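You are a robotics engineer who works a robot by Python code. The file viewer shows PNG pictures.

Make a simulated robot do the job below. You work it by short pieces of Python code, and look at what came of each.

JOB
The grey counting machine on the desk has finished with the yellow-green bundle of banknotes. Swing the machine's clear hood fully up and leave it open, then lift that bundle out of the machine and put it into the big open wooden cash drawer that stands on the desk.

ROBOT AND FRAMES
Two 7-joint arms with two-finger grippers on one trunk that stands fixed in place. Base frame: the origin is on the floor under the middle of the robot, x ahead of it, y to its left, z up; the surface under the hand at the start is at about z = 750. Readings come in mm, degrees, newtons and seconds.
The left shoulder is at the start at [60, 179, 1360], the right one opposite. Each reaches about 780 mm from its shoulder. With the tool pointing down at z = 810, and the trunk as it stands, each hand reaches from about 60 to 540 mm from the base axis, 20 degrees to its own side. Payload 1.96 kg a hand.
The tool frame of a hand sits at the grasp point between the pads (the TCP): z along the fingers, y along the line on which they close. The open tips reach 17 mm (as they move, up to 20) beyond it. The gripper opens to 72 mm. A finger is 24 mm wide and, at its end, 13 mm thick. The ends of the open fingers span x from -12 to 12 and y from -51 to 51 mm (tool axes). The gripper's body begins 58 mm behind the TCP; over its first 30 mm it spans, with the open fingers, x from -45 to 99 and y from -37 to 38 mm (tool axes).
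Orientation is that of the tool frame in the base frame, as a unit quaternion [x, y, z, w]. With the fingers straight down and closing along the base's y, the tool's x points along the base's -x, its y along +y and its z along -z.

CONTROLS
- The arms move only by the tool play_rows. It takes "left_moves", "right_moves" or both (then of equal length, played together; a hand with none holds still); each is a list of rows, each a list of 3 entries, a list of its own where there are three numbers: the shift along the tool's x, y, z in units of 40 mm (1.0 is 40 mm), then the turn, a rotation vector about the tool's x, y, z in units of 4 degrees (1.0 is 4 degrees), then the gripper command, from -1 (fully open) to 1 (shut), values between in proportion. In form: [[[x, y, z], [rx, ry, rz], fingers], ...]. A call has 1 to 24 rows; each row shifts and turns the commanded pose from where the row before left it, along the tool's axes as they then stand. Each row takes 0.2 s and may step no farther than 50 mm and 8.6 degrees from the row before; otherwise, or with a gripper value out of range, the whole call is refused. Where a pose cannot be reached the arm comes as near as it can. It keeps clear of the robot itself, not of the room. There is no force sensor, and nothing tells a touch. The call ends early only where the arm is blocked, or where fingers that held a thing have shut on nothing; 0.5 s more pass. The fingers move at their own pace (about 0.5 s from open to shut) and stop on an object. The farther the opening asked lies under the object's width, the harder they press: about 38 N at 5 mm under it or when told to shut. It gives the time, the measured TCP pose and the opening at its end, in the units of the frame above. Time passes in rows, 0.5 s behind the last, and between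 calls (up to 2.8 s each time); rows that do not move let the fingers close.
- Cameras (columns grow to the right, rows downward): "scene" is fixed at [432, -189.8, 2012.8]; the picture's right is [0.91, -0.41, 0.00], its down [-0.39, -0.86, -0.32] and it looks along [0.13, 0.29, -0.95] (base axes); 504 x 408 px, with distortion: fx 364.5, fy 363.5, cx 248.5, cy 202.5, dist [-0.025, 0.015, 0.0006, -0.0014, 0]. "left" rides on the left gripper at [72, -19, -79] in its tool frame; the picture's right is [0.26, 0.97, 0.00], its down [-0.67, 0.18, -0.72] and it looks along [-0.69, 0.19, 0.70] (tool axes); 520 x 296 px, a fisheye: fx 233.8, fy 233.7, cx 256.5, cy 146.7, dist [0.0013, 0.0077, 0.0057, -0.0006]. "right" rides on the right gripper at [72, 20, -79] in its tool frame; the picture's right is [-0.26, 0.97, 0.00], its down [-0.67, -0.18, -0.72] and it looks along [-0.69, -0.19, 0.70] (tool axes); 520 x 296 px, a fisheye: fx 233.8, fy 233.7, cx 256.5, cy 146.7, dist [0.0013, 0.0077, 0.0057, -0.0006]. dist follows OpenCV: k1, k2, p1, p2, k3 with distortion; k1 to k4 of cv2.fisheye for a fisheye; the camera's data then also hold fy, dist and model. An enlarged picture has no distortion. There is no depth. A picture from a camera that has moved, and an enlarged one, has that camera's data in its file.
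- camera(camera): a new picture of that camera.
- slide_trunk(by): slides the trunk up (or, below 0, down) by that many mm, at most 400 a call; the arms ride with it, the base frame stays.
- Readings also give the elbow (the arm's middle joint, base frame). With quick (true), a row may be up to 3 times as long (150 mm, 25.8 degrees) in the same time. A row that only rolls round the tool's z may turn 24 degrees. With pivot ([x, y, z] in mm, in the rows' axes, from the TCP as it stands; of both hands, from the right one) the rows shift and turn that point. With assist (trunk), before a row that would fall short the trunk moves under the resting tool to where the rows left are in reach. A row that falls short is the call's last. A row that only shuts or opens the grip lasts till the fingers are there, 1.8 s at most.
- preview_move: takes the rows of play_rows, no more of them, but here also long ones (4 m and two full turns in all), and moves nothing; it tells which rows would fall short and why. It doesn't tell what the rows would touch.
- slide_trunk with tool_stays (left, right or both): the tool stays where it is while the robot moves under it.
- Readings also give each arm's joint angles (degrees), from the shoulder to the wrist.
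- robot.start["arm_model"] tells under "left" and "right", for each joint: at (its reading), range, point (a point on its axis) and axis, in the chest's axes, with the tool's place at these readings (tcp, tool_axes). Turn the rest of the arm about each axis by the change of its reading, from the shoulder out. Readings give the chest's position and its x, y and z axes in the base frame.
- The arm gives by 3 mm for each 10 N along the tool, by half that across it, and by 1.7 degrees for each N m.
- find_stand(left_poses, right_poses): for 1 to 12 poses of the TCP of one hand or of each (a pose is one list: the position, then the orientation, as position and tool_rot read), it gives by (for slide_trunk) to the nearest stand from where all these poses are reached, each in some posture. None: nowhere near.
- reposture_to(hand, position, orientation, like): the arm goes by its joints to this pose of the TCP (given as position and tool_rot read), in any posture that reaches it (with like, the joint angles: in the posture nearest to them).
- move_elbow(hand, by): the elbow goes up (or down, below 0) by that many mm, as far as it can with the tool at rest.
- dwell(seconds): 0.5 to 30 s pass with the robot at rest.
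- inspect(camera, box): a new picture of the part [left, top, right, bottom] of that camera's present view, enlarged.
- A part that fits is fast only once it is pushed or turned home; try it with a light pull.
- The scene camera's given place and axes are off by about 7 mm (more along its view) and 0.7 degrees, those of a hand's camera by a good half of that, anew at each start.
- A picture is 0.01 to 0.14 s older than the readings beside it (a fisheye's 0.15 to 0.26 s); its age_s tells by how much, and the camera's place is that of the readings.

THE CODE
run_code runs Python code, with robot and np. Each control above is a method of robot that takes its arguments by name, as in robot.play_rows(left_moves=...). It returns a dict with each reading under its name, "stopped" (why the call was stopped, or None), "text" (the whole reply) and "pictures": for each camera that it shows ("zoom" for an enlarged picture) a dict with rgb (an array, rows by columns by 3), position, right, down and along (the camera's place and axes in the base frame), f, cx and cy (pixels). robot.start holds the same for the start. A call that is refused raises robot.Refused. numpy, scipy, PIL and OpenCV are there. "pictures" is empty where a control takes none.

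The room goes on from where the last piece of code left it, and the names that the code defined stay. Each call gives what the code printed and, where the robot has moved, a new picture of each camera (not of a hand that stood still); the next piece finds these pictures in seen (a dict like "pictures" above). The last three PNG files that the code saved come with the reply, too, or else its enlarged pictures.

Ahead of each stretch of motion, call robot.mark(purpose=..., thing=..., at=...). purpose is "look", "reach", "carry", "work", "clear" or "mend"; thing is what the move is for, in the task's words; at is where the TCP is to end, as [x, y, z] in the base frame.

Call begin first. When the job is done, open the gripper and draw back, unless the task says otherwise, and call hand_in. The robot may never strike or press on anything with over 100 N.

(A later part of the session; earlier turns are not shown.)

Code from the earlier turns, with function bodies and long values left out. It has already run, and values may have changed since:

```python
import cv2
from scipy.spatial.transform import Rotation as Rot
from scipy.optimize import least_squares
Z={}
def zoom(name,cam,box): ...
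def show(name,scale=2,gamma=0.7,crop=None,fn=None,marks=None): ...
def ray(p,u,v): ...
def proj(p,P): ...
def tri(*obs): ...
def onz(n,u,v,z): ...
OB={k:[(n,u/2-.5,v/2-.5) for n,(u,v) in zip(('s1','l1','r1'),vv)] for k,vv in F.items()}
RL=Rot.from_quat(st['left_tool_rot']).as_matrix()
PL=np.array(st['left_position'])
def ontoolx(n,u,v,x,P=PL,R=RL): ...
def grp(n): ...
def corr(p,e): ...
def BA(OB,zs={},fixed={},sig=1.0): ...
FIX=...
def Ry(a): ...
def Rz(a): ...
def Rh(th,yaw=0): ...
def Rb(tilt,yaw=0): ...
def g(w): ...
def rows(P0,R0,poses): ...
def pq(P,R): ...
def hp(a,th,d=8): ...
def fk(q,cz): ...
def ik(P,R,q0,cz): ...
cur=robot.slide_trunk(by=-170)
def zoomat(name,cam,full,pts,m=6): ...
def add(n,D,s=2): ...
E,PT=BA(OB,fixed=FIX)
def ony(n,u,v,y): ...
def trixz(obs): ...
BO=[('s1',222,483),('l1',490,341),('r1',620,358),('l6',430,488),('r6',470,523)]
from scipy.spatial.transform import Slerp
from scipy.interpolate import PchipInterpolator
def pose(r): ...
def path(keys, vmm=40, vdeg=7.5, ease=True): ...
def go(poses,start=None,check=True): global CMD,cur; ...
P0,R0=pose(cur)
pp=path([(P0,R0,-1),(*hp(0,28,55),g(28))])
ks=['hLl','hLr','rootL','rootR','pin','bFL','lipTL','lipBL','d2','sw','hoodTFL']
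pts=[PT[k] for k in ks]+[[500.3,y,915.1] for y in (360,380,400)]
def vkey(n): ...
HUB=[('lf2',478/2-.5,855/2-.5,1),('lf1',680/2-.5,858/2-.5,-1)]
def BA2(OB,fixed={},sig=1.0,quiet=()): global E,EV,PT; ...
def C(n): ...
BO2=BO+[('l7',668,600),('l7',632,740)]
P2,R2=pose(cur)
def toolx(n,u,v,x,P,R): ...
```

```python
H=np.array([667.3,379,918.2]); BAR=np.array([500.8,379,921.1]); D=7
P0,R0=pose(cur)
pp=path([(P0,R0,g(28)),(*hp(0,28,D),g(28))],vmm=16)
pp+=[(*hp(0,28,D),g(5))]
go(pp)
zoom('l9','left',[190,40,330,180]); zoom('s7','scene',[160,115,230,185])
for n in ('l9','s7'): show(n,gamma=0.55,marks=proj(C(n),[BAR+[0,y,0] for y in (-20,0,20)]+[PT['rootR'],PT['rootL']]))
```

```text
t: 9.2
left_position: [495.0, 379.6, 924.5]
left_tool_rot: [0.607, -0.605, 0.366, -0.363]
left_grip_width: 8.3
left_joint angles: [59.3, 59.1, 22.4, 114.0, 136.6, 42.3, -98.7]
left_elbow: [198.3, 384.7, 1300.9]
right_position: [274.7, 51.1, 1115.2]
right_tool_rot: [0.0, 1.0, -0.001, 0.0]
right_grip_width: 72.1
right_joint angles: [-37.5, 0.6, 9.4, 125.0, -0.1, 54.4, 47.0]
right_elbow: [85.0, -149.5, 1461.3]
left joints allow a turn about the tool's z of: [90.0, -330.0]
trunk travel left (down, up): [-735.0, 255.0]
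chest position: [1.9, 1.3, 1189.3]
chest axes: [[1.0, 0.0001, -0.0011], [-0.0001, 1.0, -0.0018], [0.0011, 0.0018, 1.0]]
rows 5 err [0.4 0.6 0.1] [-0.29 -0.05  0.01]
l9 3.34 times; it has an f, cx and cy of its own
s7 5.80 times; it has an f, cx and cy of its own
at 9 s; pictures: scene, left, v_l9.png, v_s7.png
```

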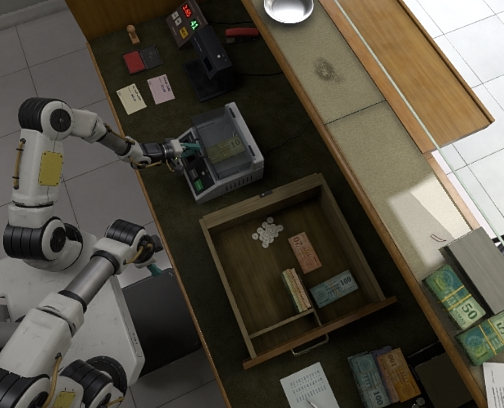

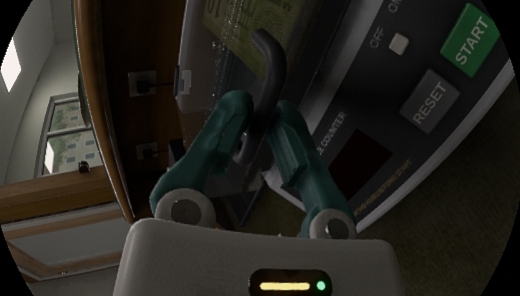

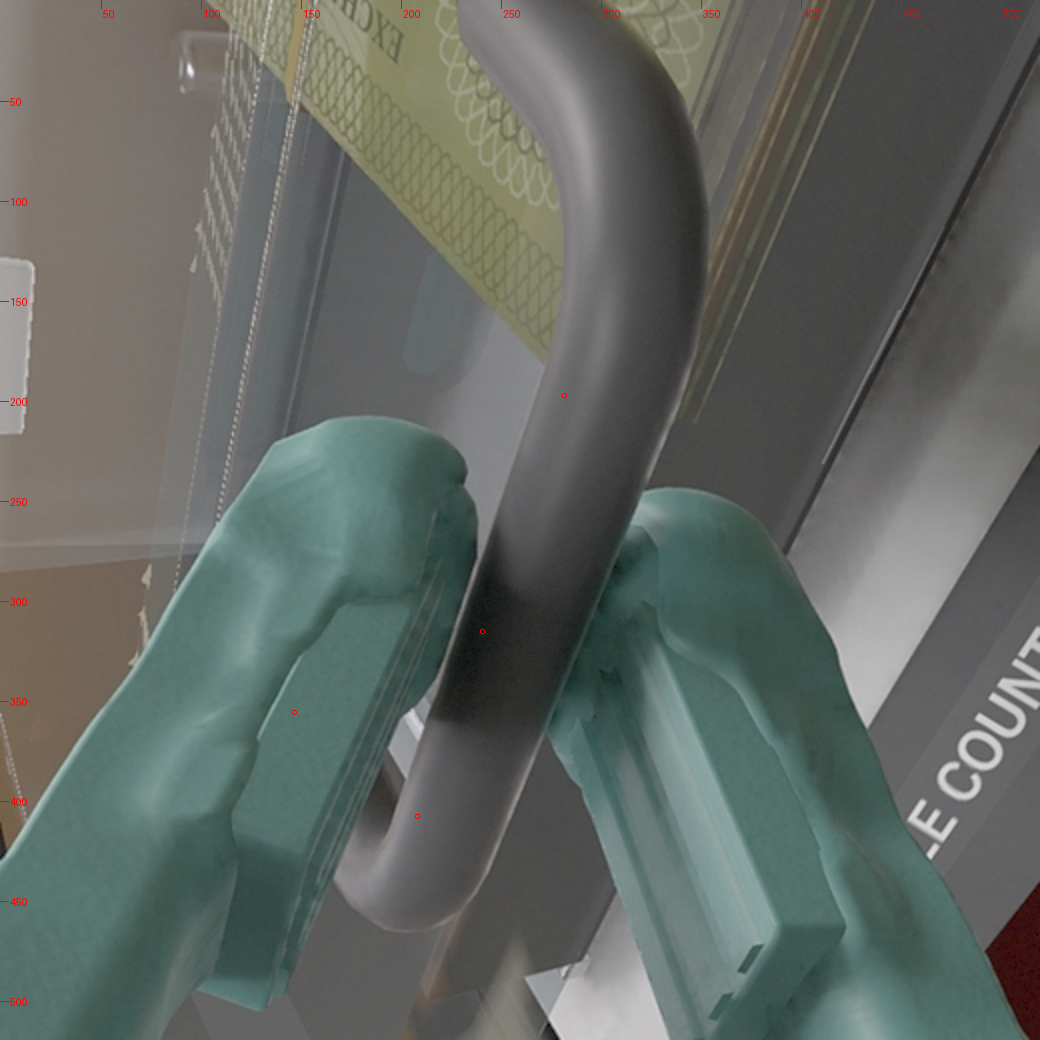

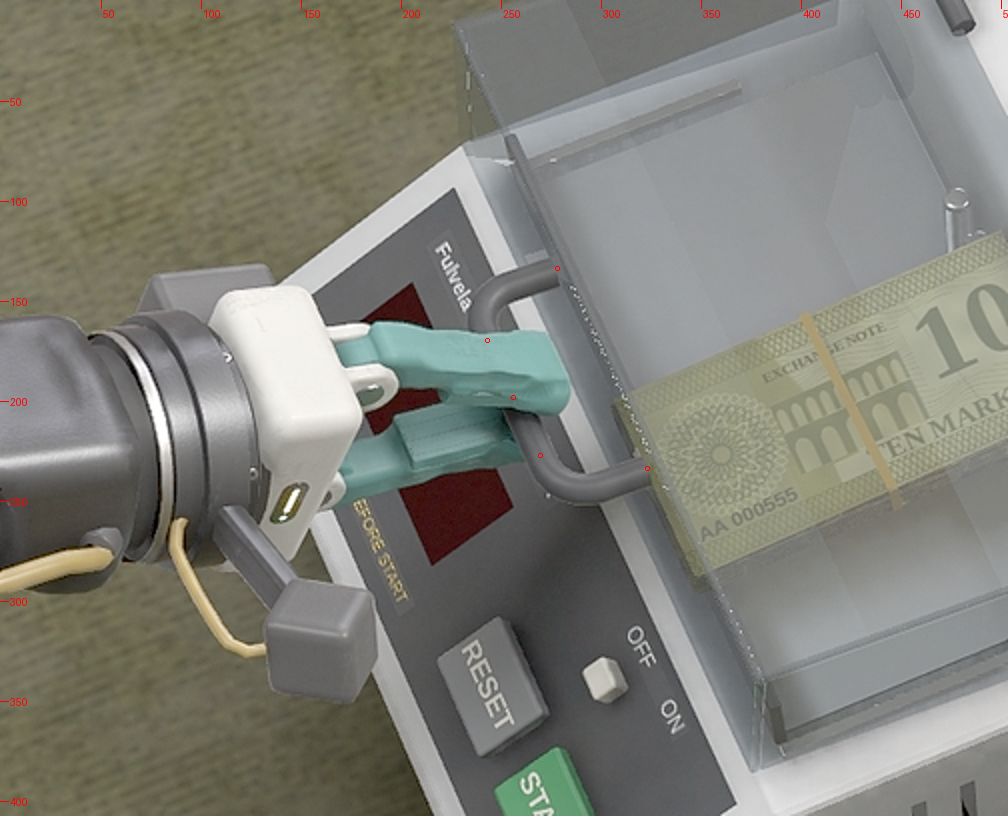

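```python
sh=np.array([-.9,0,-1.7]); H=H+sh; BAR=BAR+sh; OFF=np.array([0,1.9,7.])
def hq(a,th):
    R=Rh(th); return H+Ry(a)@(BAR-H)-R@OFF,R
def TH(a): return float(np.interp(a,[0,70,104,120],[28,53,53,41]))
robot.mark(purpose='work',thing="machine's clear hood",at=hq(100,53)[0].round().tolist())
aa=[2,6]+list(np.linspace(11.3,69.5,12))+[72]
go([(*hq(a,TH(a)),g(5)) for a in aa])
def hoodpts(a): return [H+Ry(a)@(p-H) for p in [BAR+[0,y,0] for y in (-20,0,20)]+[PT[k]+sh for k in ('rootR','rootL','hoodTFL','hoodBFL')]]
zoom('l10','left',[170,10,340,180]); zoom('s8','scene',[170,85,280,195])
for n in ('l10','s8'): show(n,gamma=0.55,marks=proj(C(n),hoodpts(72)+[PT[k] for k in ('d1','d2','sw','hRl')]))
```

```text
t: 12.6
left_position: [612.9, 379.6, 1081.6]
left_tool_rot: [-0.671, 0.671, -0.223, 0.224]
left_grip_width: 5.6
left_joint angles: [59.5, 53.3, 54.1, 83.1, 132.8, -29.8, -87.0]
left_elbow: [199.0, 363.3, 1333.8]
right_position: [274.3, 51.7, 1115.9]
right_tool_rot: [0.0, 1.0, -0.001, 0.0]
right_grip_width: 72.1
right_joint angles: [-37.6, 0.3, 9.5, 125.2, -0.1, 54.4, 47.1]
right_elbow: [85.1, -153.9, 1461.8]
left joints allow a turn about the tool's z of: [90.0, -280.0]
trunk travel left (down, up): [-735.0, 255.0]
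chest position: [2.4, 2.8, 1190.1]
chest axes: [[1.0, 0.0, -0.0025], [0.0, 1.0, -0.0022], [0.0025, 0.0022, 1.0]]
rows 15 err [-2.1  0.6 -0.9] [0.08 0.16 0.03]
l10 2.57 times; it has an f, cx and cy of its own
s8 3.69 times; it has an f, cx and cy of its own
at 13 s; pictures: scene, left, v_l10.png, v_s8.png
```

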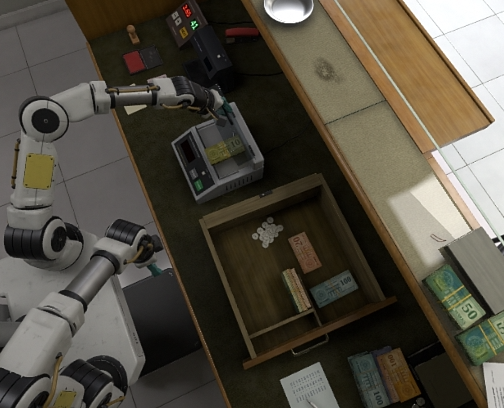

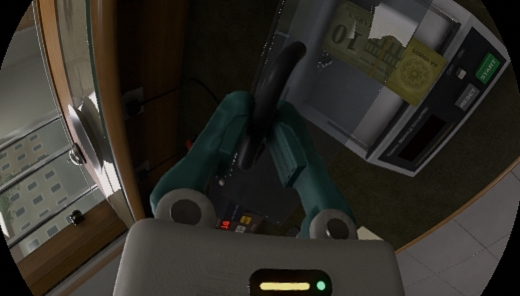

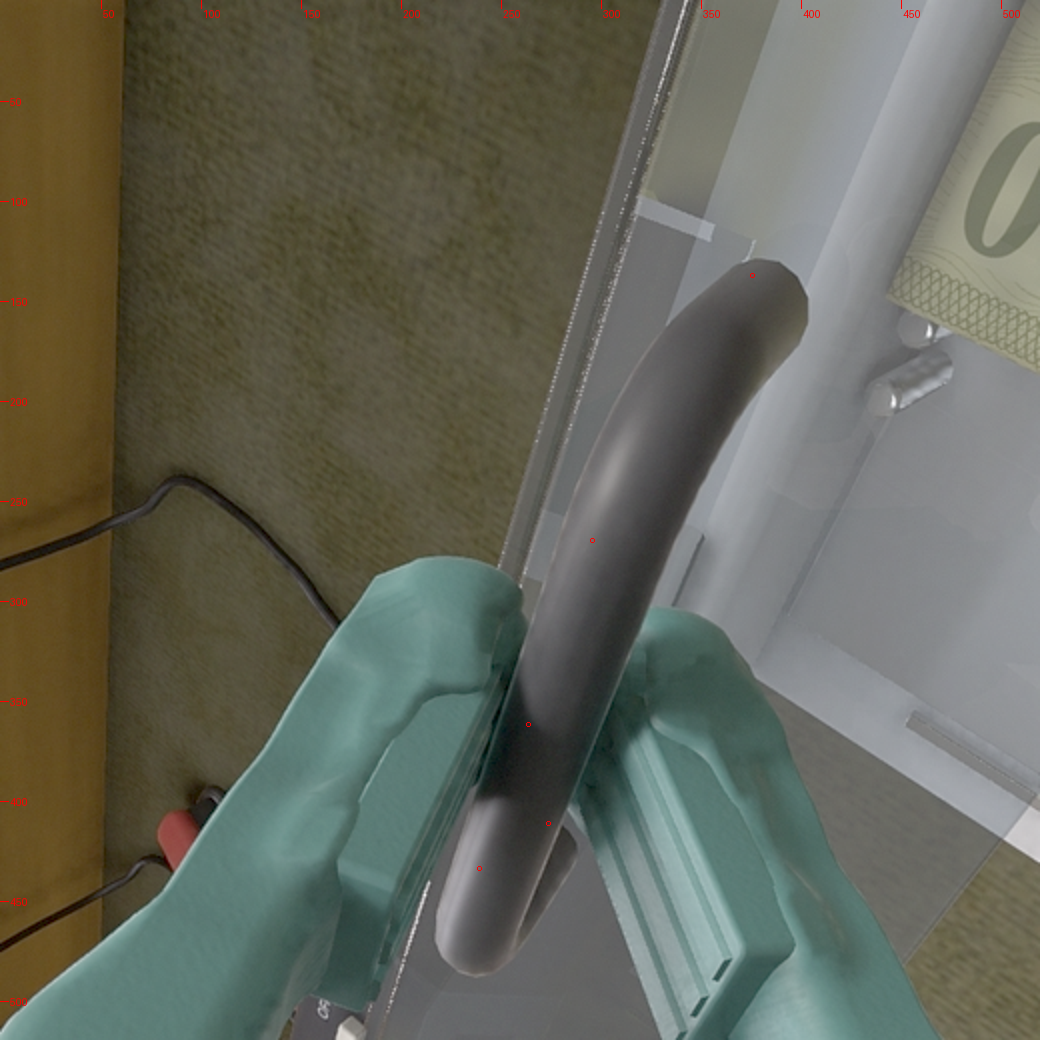

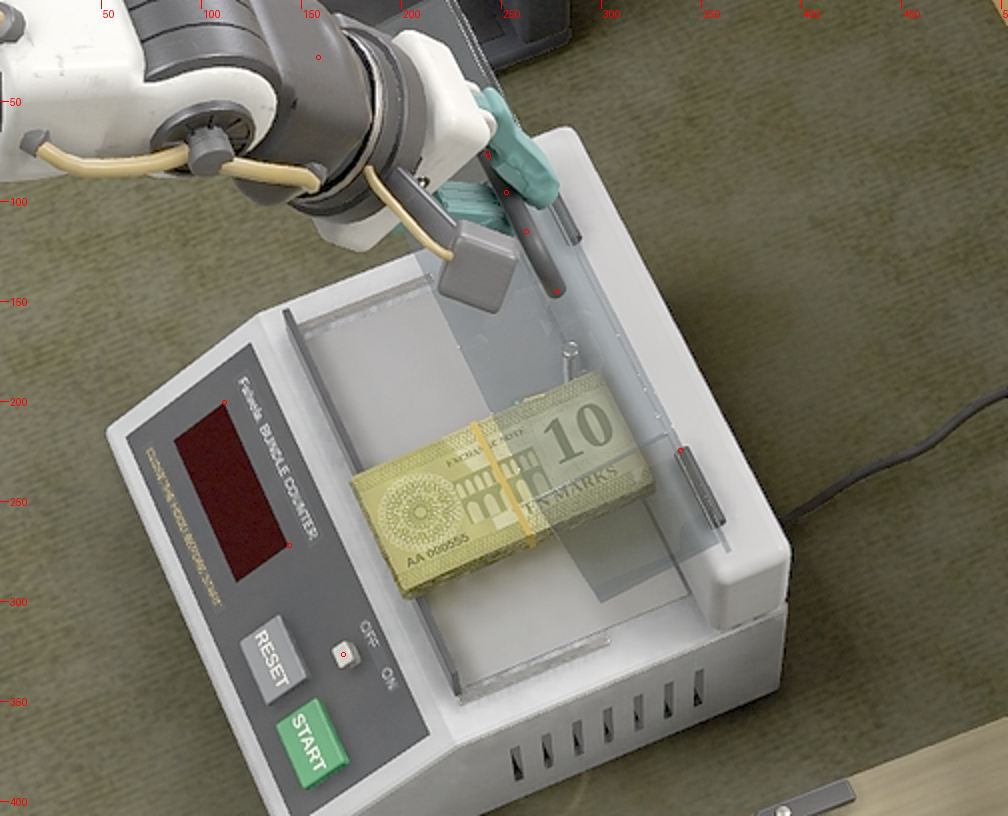

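```python
P3,R3=pose(cur)
r_=toolx('l10',765,307,35.8,P3,R3); print('rootR tool',r_, 'bar',toolx('l10',545,690,3,P3,R3))
zoom('l11','left',[305,0,480,170]); show('l11',gamma=0.55,marks=proj(C('l11'),[PT[k] for k in ('d1','d2','d3','d4','sw','bFL','bFR','bBL','pin','panBL')]))
go([(*hq(a,TH(a)),g(5)) for a in (74,77.5,81,84,86)],start=CMD)
def lookhood(a,tag):
    zoom('l'+tag,'left',[170,10,340,180]); zoom('s'+tag,'scene',[210,95,280,165])
    for n in ('l'+tag,'s'+tag): show(n,gamma=0.55,marks=proj(C(n),hoodpts(a)+[H+Ry(a)@(PT[k]+sh-[0,228,0]-H) for k in ('hoodTFL','hoodBFL')]+[PT[k] for k in ('d1','d2','sw','hRl','pin')]))
lookhood(86,'12')
```

```text
rootR tool [35.8 10.9 25.1] bar [ 3.   0.6 10.2]
l11 1.48 times; it has an f, cx and cy of its own
t: 14.1
left_position: [651.8, 380.5, 1086.5]
left_tool_rot: [-0.67, 0.673, -0.222, 0.222]
left_grip_width: 2.0
left_joint angles: [52.3, 59.7, 54.4, 69.4, 132.2, -36.2, -89.5]
left_elbow: [230.7, 352.1, 1310.7]
right_position: [274.4, 51.8, 1115.8]
right_tool_rot: [0.0, 1.0, -0.001, 0.0]
right_grip_width: 72.1
right_joint angles: [-37.6, 0.3, 9.5, 125.3, -0.1, 54.4, 47.1]
right_elbow: [85.1, -153.9, 1461.8]
left joints allow a turn about the tool's z of: [90.0, -270.0]
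trunk travel left (down, up): [-735.0, 255.0]
chest position: [2.6, 3.1, 1190.1]
chest axes: [[1.0, 0.0001, -0.0026], [-0.0001, 1.0, -0.0025], [0.0026, 0.0025, 1.0]]
rows 5 err [-3.2  1.5 -3. ] [ 0.08  0.41 -0.23]
l12 2.57 times; it has an f, cx and cy of its own
s12 5.79 times; it has an f, cx and cy of its own
at 14 s; pictures: scene, left, v_l11.png, v_l12.png, v_s12.png
```

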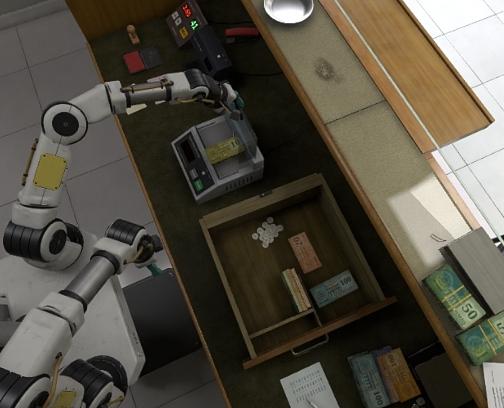

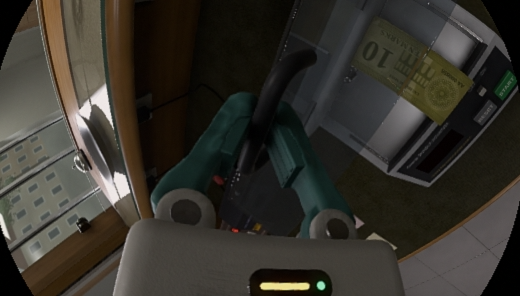

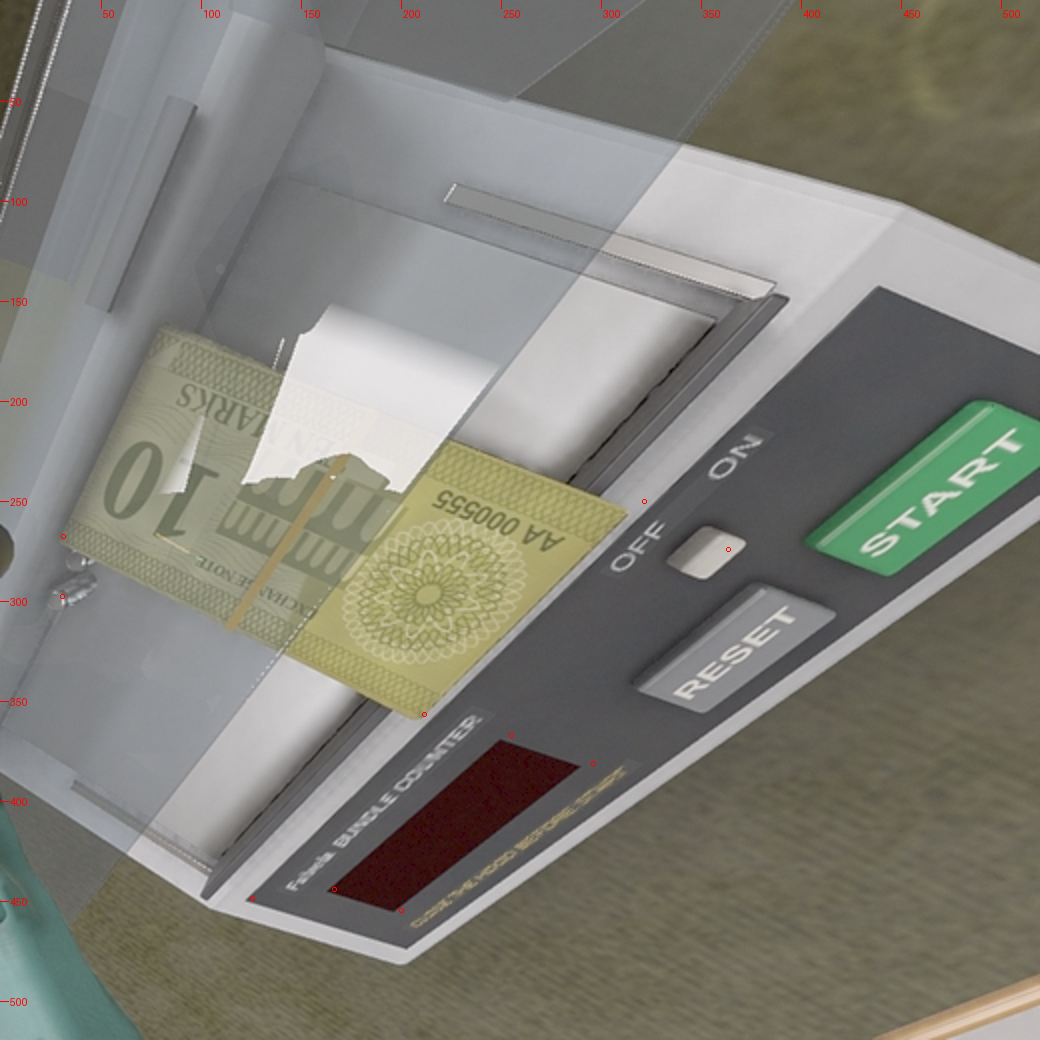

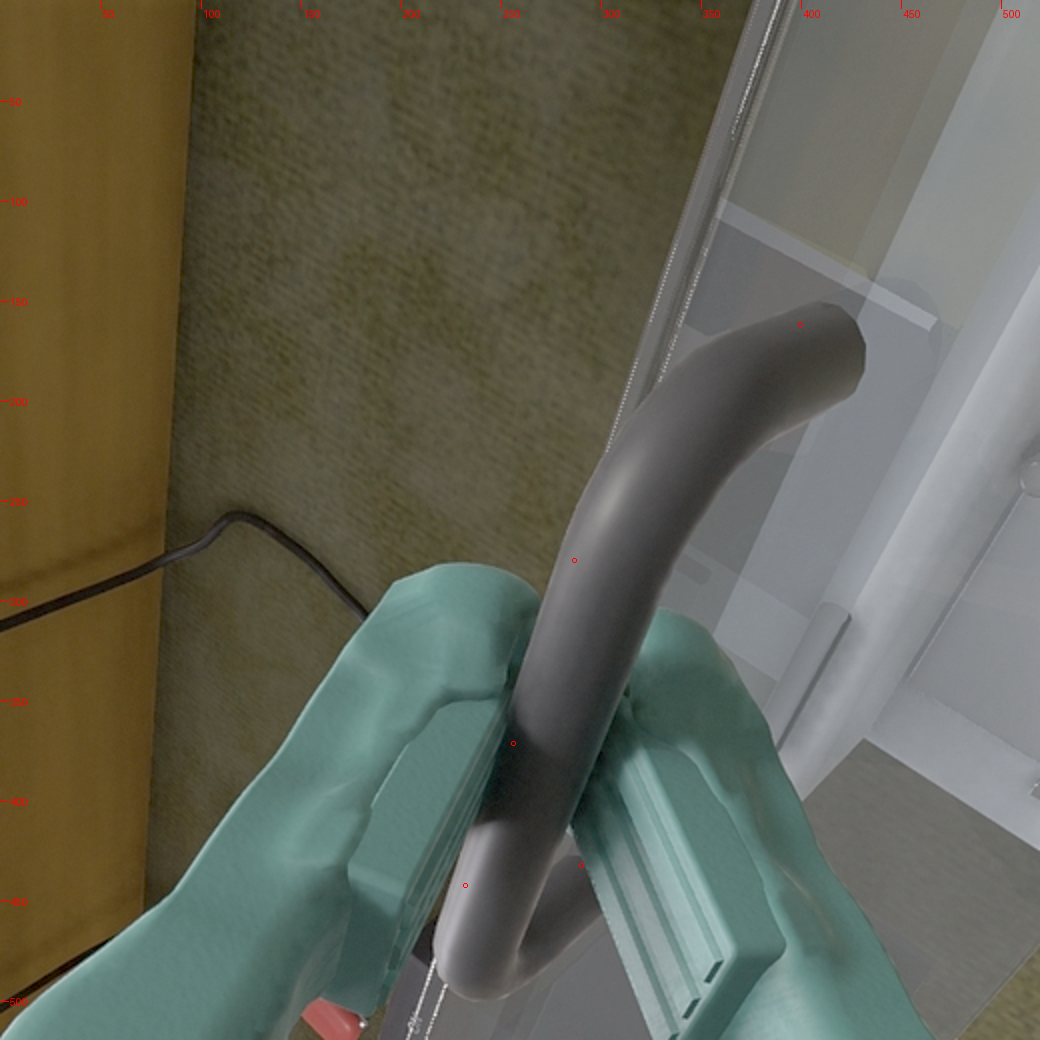

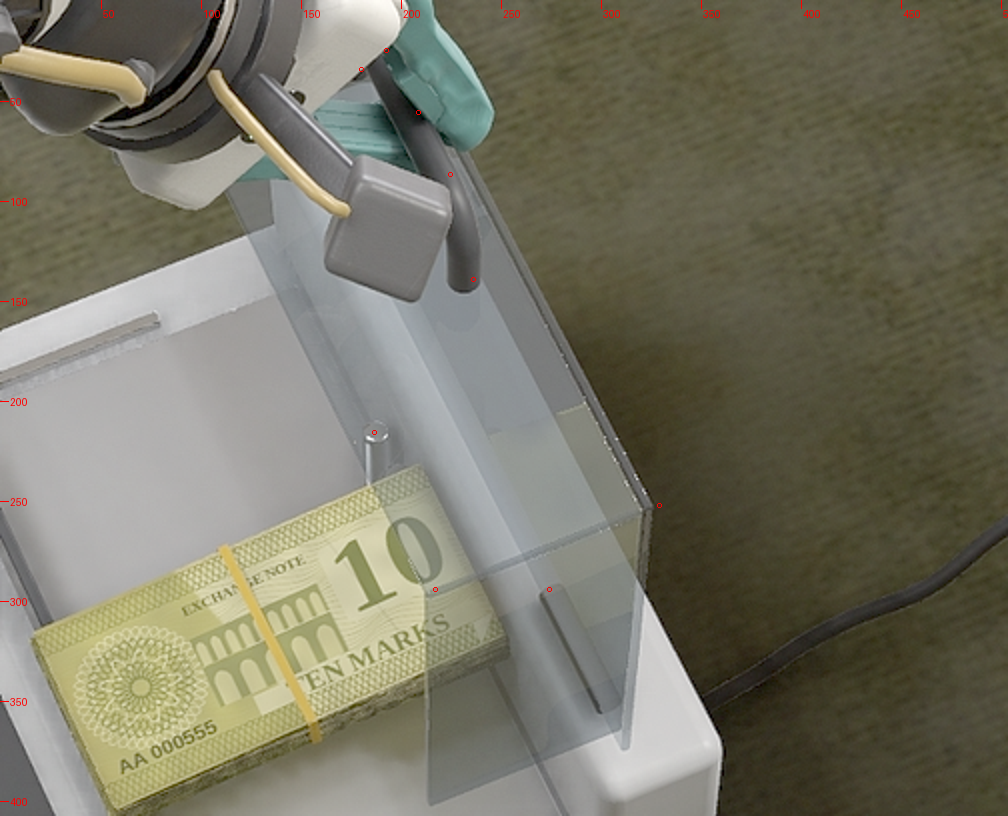

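```python
P4,R4=pose(cur)
print('rootR tool',toolx('l12',825,353,35.8,P4,R4))
def match(A,B,c,h=14,r=12):
    a=cv2.cvtColor(A['rgb'],cv2.COLOR_RGB2GRAY).astype(np.float32);b=cv2.cvtColor(B['rgb'],cv2.COLOR_RGB2GRAY).astype(np.float32)
    u,v=c;T=a[v-h:v+h+1,u-h:u+h+1];x0=max(0,u-h-r);y0=max(0,v-h-r);S=b[y0:v+h+r+1,x0:u+h+r+1]
    k=6;m=cv2.matchTemplate(cv2.resize(S,None,fx=k,fy=k,interpolation=cv2.INTER_CUBIC),cv2.resize(T,None,fx=k,fy=k,interpolation=cv2.INTER_CUBIC),cv2.TM_CCOEFF_NORMED)
    _,q,_,l=cv2.minMaxLoc(m);return np.array([x0+l[0]/k+h-u,y0+l[1]/k+h-v]),round(q,2)
def machine():
    zoom('sm','scene',[160,90,280,210])
    print([match(Z['s0'],Z['sm'],c) for c in [(180,323),(162,285),(345,305),(385,258),(95,182)]])
machine(); show('sm')
Z['right2']=robot.camera(camera='right')['pictures']['right']
zoom('r12','right',[385,110,515,260]); show('r12',gamma=0.55,marks=proj(C('r12'),hoodpts(85)+[H+Ry(85)@(PT[k]+sh-[0,228,0]-H) for k in ('hoodTFL','hoodBFL')]+[PT[k] for k in ('hLl','hRl','pin')]))
```

```text
rootR tool [35.8 16.2 25.2]
sm 3.38 times; it has an f, cx and cy of its own
[(array([0., 0.]), 1.0), (array([0., 0.]), 1.0), (array([0., 0.]), 0.99), (array([0., 0.]), 0.99), (array([0., 0.]), 1.0)]
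r12 0.92 times; it has an f, cx and cy of its own
at 14 s; pictures: v_sm.png, v_r12.png
```

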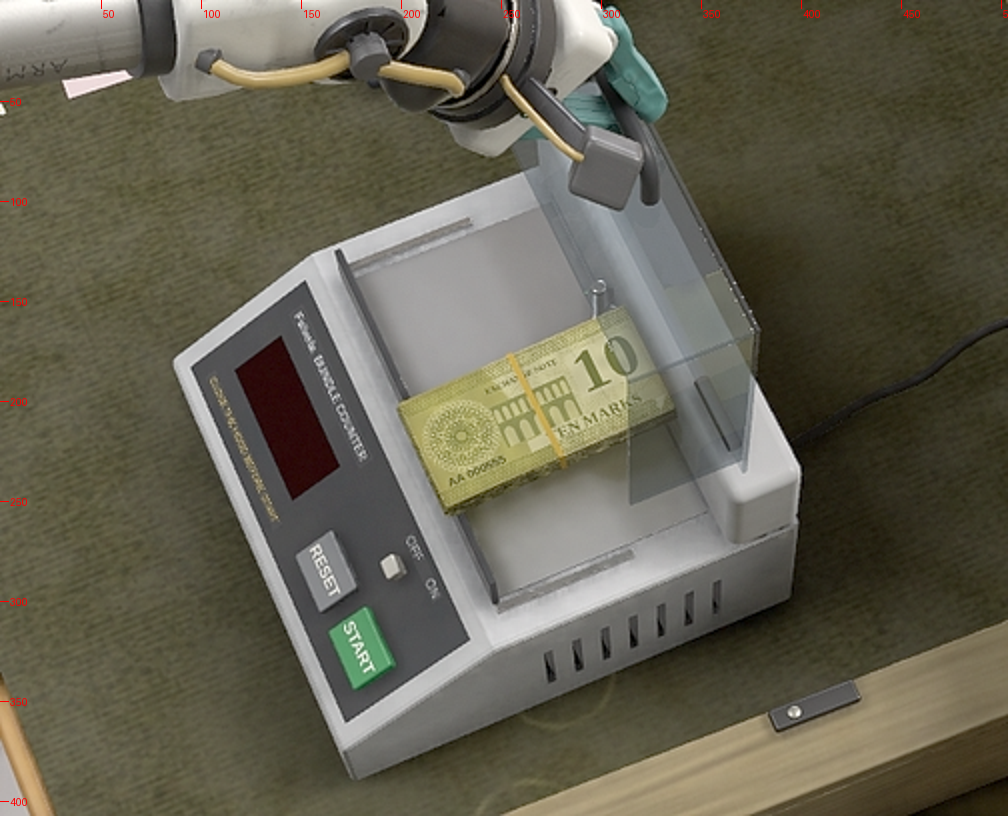

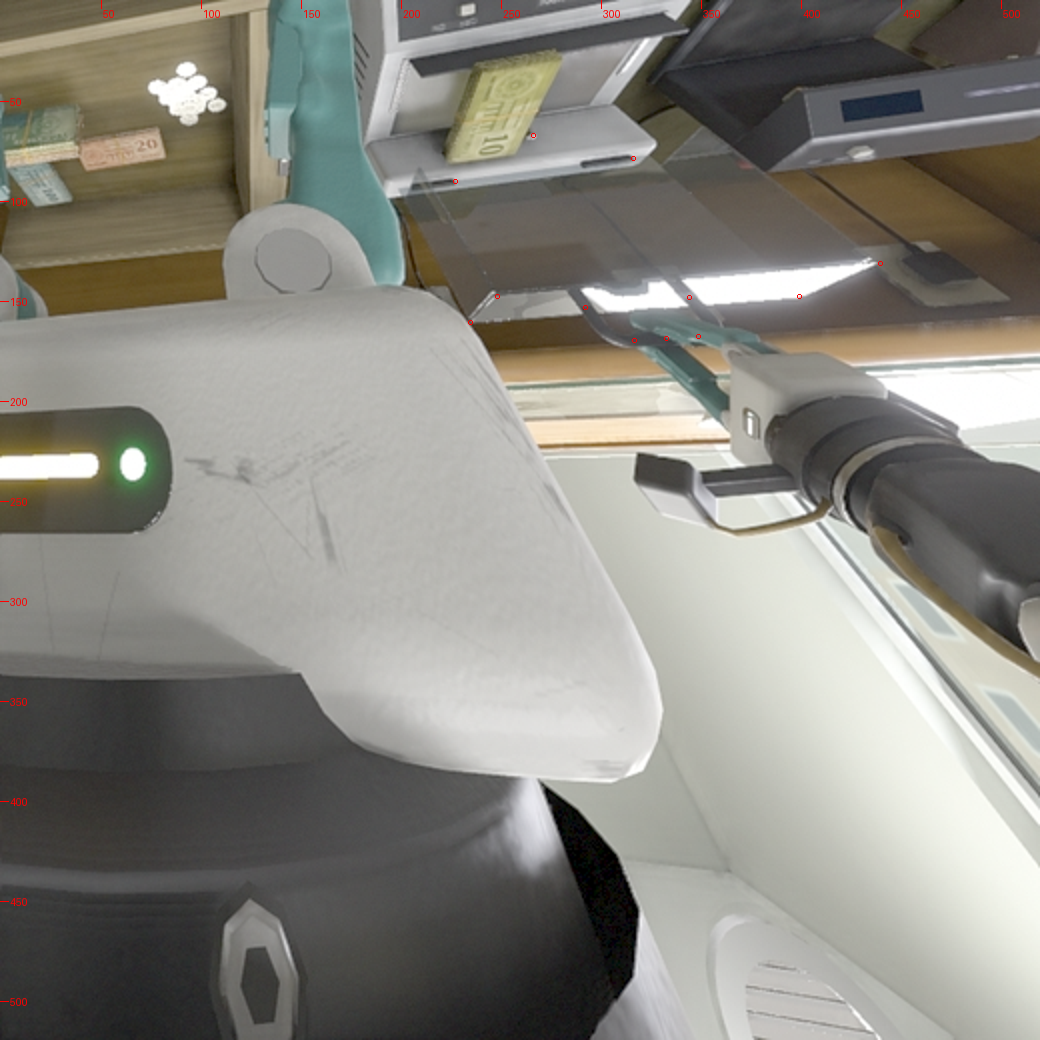

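```python
def hq2(a,th,dr=-2):
    P,R=hq(a,th); u=Ry(a)@(BAR-H); return P+dr*u/np.linalg.norm(u),R
go([(*hq2(a,TH(a),dr),g(5)) for a,dr in ((87.5,-1),(89,-2))],start=CMD)
lookhood(89,'13')
print(match(Z['s12'],Z['s13'],(322,253),h=10,r=30),match(Z['s12'],Z['s13'],(232,140),h=8,r=30))
print(proj(C('s13'),hoodpts(89)[3])-proj(C('s13'),hoodpts(86)[3]))
```

```text
t: 14.8
left_position: [661.6, 379.8, 1087.4]
left_tool_rot: [-0.67, 0.673, -0.222, 0.222]
left_grip_width: 2.0
left_joint angles: [50.5, 61.5, 54.5, 65.8, 132.1, -37.5, -90.5]
left_elbow: [238.6, 352.1, 1301.0]
right_position: [274.1, 51.5, 1115.9]
right_tool_rot: [0.0, 1.0, -0.001, 0.0]
right_grip_width: 72.1
right_joint angles: [-37.6, 0.4, 9.5, 125.2, -0.1, 54.4, 47.1]
right_elbow: [85.1, -153.9, 1461.8]
left joints allow a turn about the tool's z of: [90.0, -270.0]
trunk travel left (down, up): [-735.0, 255.0]
chest position: [2.0, 2.6, 1190.2]
chest axes: [[1.0, 0.0, -0.0021], [0.0, 1.0, -0.0021], [0.0021, 0.0021, 1.0]]
rows 2 err [-2.1  0.8 -0.4] [ 0.08  0.41 -0.23]
l13 2.57 times; it has an f, cx and cy of its own
s13 5.79 times; it has an f, cx and cy of its own
(array([12.2, -5.7]), 0.9) (array([12.8, -5.7]), 0.94)
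[[12.9 -5.5]]
at 15 s; pictures: scene, left, v_l13.png, v_s13.png
```

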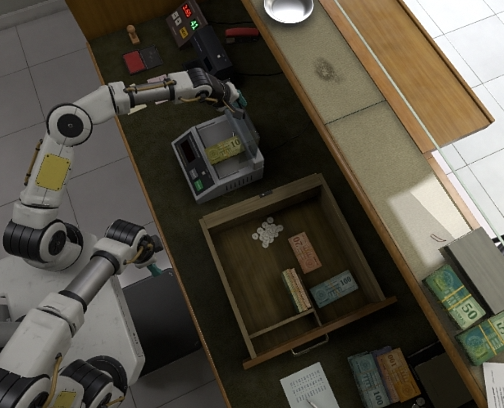

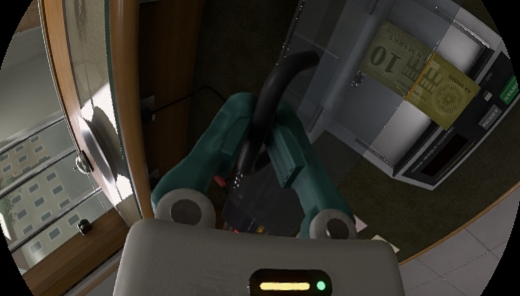

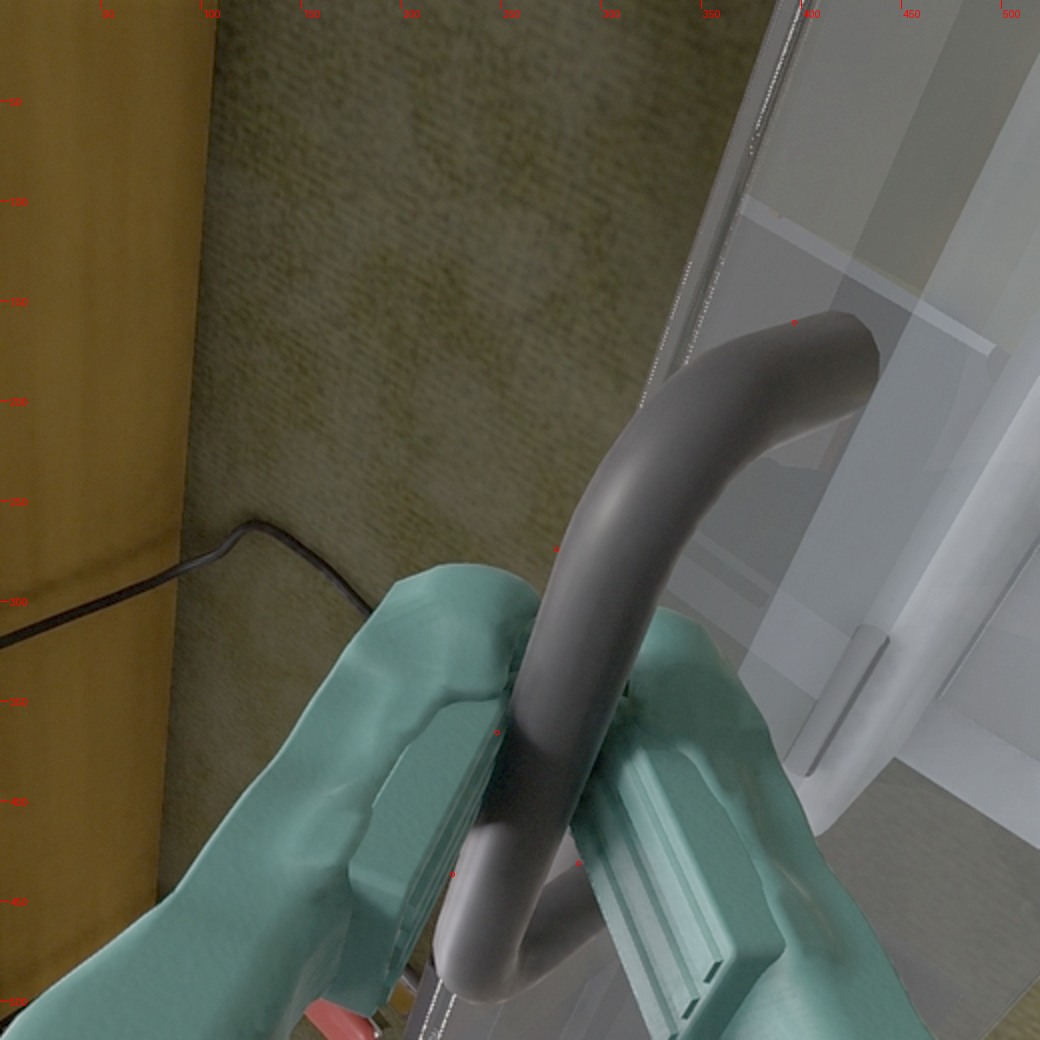

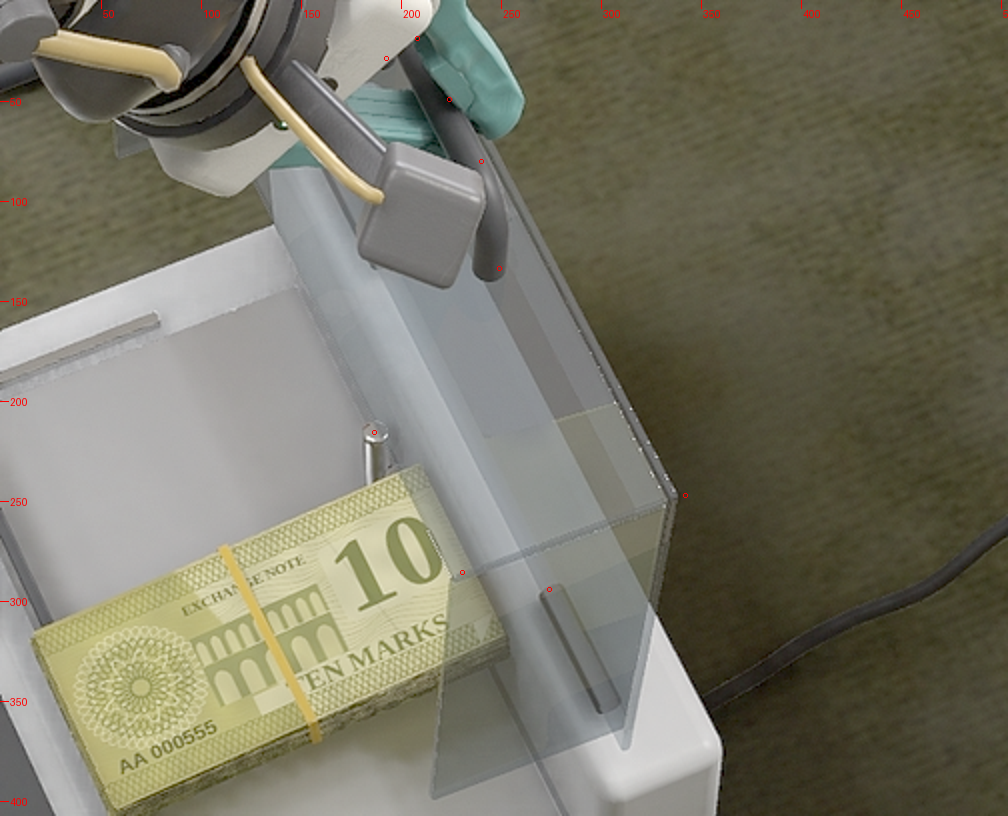

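```python
a_now=89.; prev='s13'; c=np.array([334.,247.]); a_hood=88.
def corner(a): return proj(C('s13'),H+Ry(a)@(PT['hoodTFL']+sh-[0,228,0]-H))[0]
def step(da):
    global a_now,prev,c,a_hood
    a=a_now+da; t0=cur['t']
    go([(*hq2(a,TH(a)),g(5))],start=CMD)
    if cur['t']==t0: return 0
    n='s_%d'%(a*10); zoom(n,'scene',[210,95,280,165])
    d,q=match(Z[prev],Z[n],tuple(c.round().astype(int)),h=10,r=30); e=corner(a)-corner(a_now); fr=d@e/(e@e)
    print('>>> a',a,'moved',d,'expected',e,'q',q,'frac',round(fr,2)); c=c+d; prev=n; a_now=a; a_hood+=fr*da
    return fr if q>0.7 and not cur['stopped'] else 0
for i in range(5):
    if step(3.5)<0.8: break
lookhood(a_hood,'14'); machine(); print(a_now,a_hood)
```

```text
t: 15.4
left_position: [671.1, 380.4, 1085.6]
left_tool_rot: [-0.669, 0.673, -0.223, 0.223]
left_grip_width: 1.4
left_joint angles: [48.4, 63.4, 54.6, 61.5, 132.0, -39.1, -91.6]
left_elbow: [245.7, 344.8, 1294.3]
right_position: [274.4, 51.8, 1115.8]
right_tool_rot: [0.0, 1.0, -0.001, 0.0]
right_grip_width: 72.1
right_joint angles: [-37.6, 0.4, 9.5, 125.2, -0.1, 54.4, 47.2]
right_elbow: [85.1, -153.9, 1461.8]
left joints allow a turn about the tool's z of: [80.0, -270.0]
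trunk travel left (down, up): [-735.0, 255.0]
chest position: [2.3, 2.7, 1190.1]
chest axes: [[1.0, 0.0, -0.0024], [0.0, 1.0, -0.0022], [0.0024, 0.0022, 1.0]]
rows 1 err [-2.6  1.4 -1.9] [ 0.1   0.23 -0.31]
s_925 5.79 times; it has an f, cx and cy of its own
>>> a 92.5 moved [15.7 -5. ] expected [14.9 -5.1] q 0.86 frac 1.04
t: 16.1
left_position: [678.6, 379.8, 1084.7]
left_tool_rot: [-0.669, 0.673, -0.223, 0.223]
left_grip_width: 1.4
left_joint angles: [46.2, 65.5, 54.7, 57.1, 131.9, -40.7, -92.8]
left_elbow: [253.3, 343.4, 1283.9]
right_position: [272.6, 53.0, 1115.8]
right_tool_rot: [0.0, 1.0, -0.001, 0.001]
right_grip_width: 72.1
right_joint angles: [-37.6, 0.5, 9.5, 125.1, -0.1, 54.4, 47.1]
right_elbow: [85.1, -153.9, 1461.8]
left joints allow a turn about the tool's z of: [80.0, -270.0]
trunk travel left (down, up): [-735.0, 255.0]
chest position: [1.5, 2.5, 1189.6]
chest axes: [[1.0, 0.0004, -0.001], [-0.0004, 1.0, -0.0022], [0.0009, 0.0023, 1.0]]
rows 1 err [-5.1  0.8 -1.8] [ 0.1   0.23 -0.31]
s_960 5.79 times; it has an f, cx and cy of its own
>>> a 96.0 moved [10.3 -4. ] expected [14.7 -4.5] q 0.83 frac 0.72
l14 2.57 times; it has an f, cx and cy of its own
s14 5.79 times; it has an f, cx and cy of its own
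sm 3.38 times; it has an f, cx and cy of its own
[(array([0., 0.]), 0.99), (array([0., 0.]), 1.0), (array([0., 0.]), 0.99), (array([0., 0.]), 0.99), (array([0., 0.]), 1.0)]
96.0 94.17619103926546
at 16 s; pictures: scene, left, v_l14.png, v_s14.png
```

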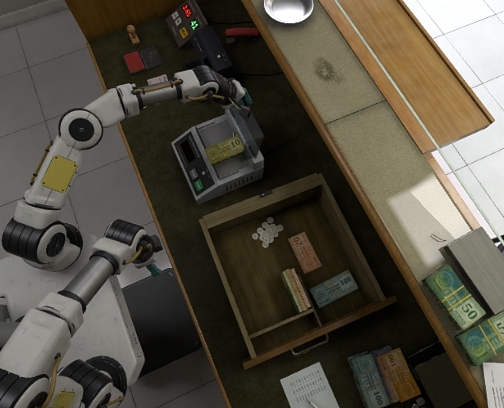

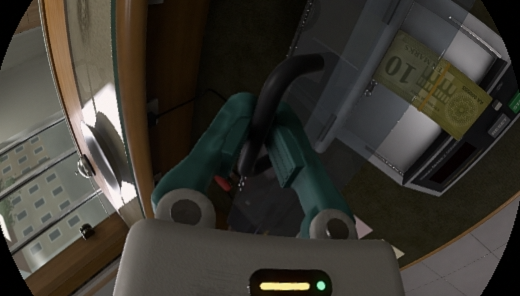

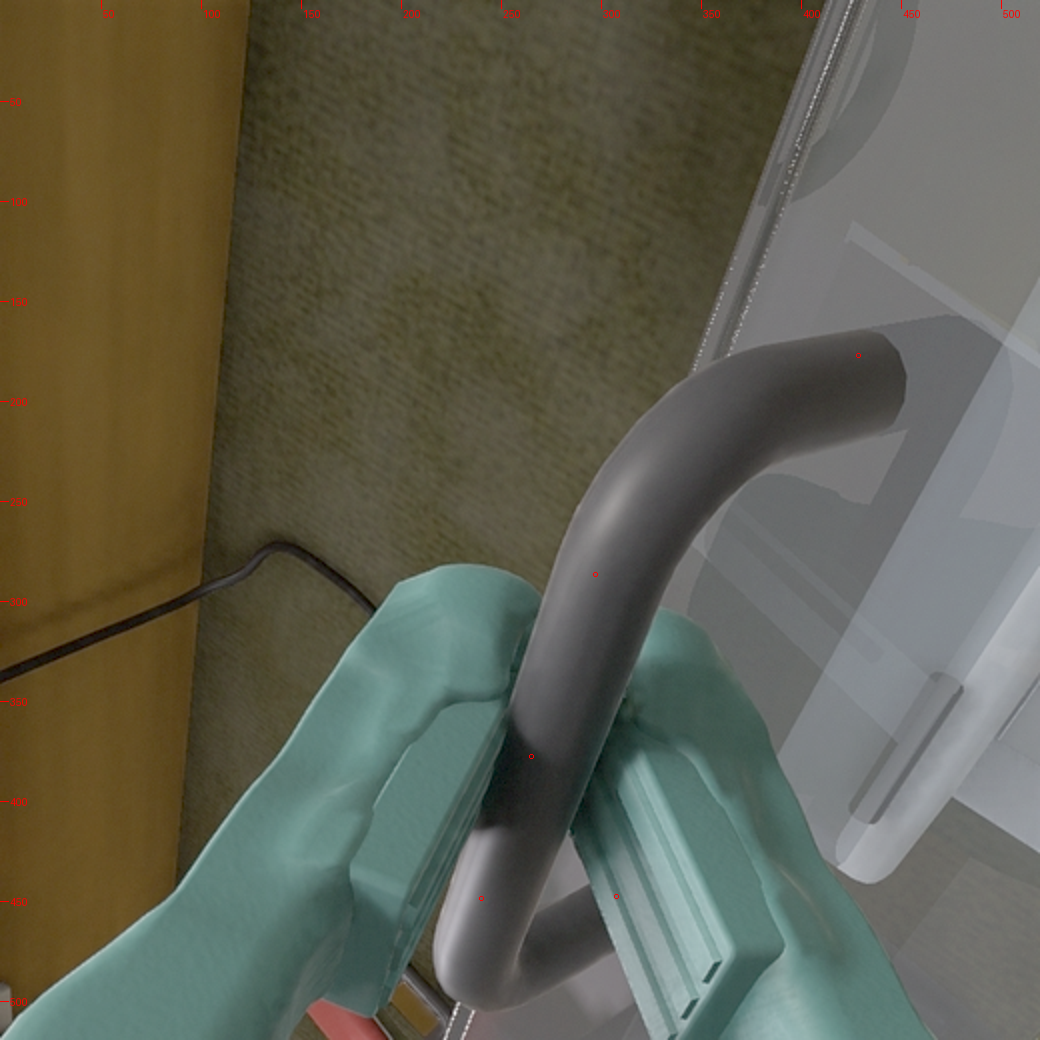

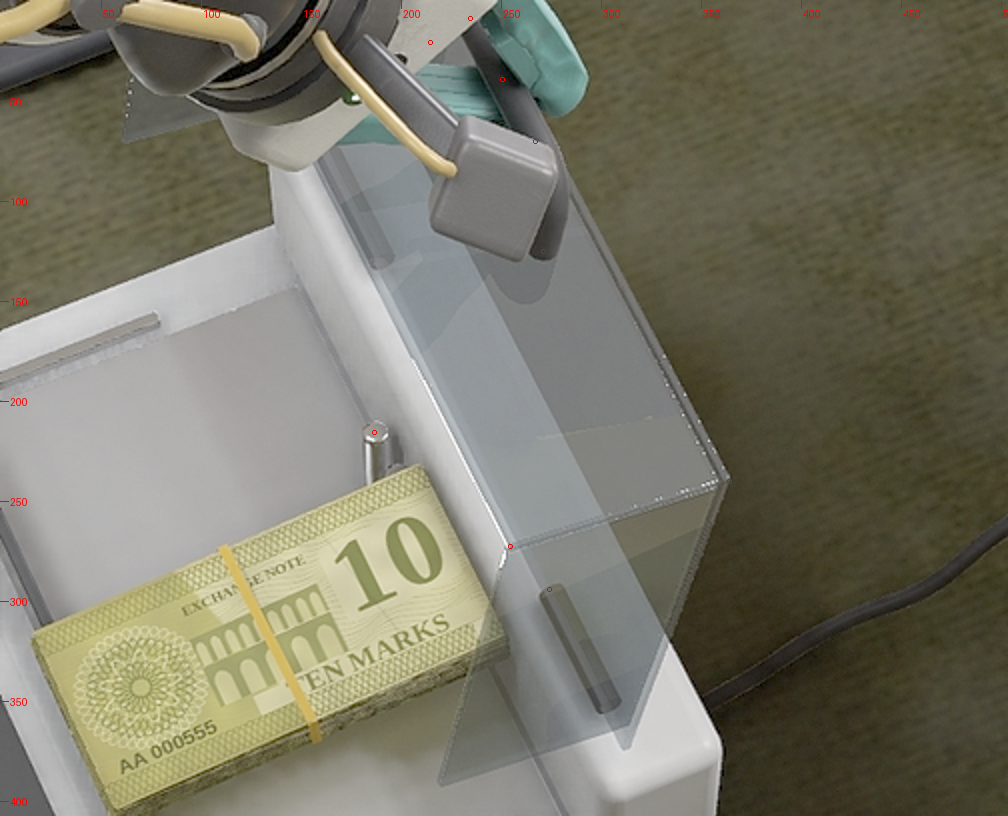

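```python
step(1.3); machine(); print(a_hood)
```

```text
t: 16.7
left_position: [678.7, 379.8, 1084.8]
left_tool_rot: [-0.669, 0.673, -0.222, 0.222]
left_grip_width: 1.4
left_joint angles: [45.5, 66.3, 54.8, 55.6, 131.9, -41.5, -93.3]
left_elbow: [257.2, 341.9, 1279.4]
right_position: [271.4, 50.6, 1117.3]
right_tool_rot: [0.0, 1.0, -0.001, 0.001]
right_grip_width: 72.1
right_joint angles: [-37.5, 0.6, 9.4, 125.0, -0.1, 54.4, 47.0]
right_elbow: [88.7, -152.0, 1461.4]
left joints allow a turn about the tool's z of: [80.0, -270.0]
trunk travel left (down, up): [-735.0, 255.0]
chest position: [-1.5, 1.3, 1188.4]
chest axes: [[1.0, 0.0004, 0.001], [-0.0004, 1.0, -0.0018], [-0.001, 0.0018, 1.0]]
rows 1 err [-8.7  0.8 -1.2] [ 0.1   0.39 -0.31]
s_973 5.79 times; it has an f, cx and cy of its own
>>> a 97.3 moved [0. 0.] expected [ 5.4 -1.5] q 1.0 frac 0.0
sm 3.38 times; it has an f, cx and cy of its own
[(array([0., 0.]), 0.99), (array([0., 0.]), 1.0), (array([0., 0.]), 0.99), (array([0., 0.]), 0.99), (array([0., 0.]), 1.0)]
94.17619103926546
at 17 s; pictures: scene, 091_zoom.png, 092_zoom.png
```

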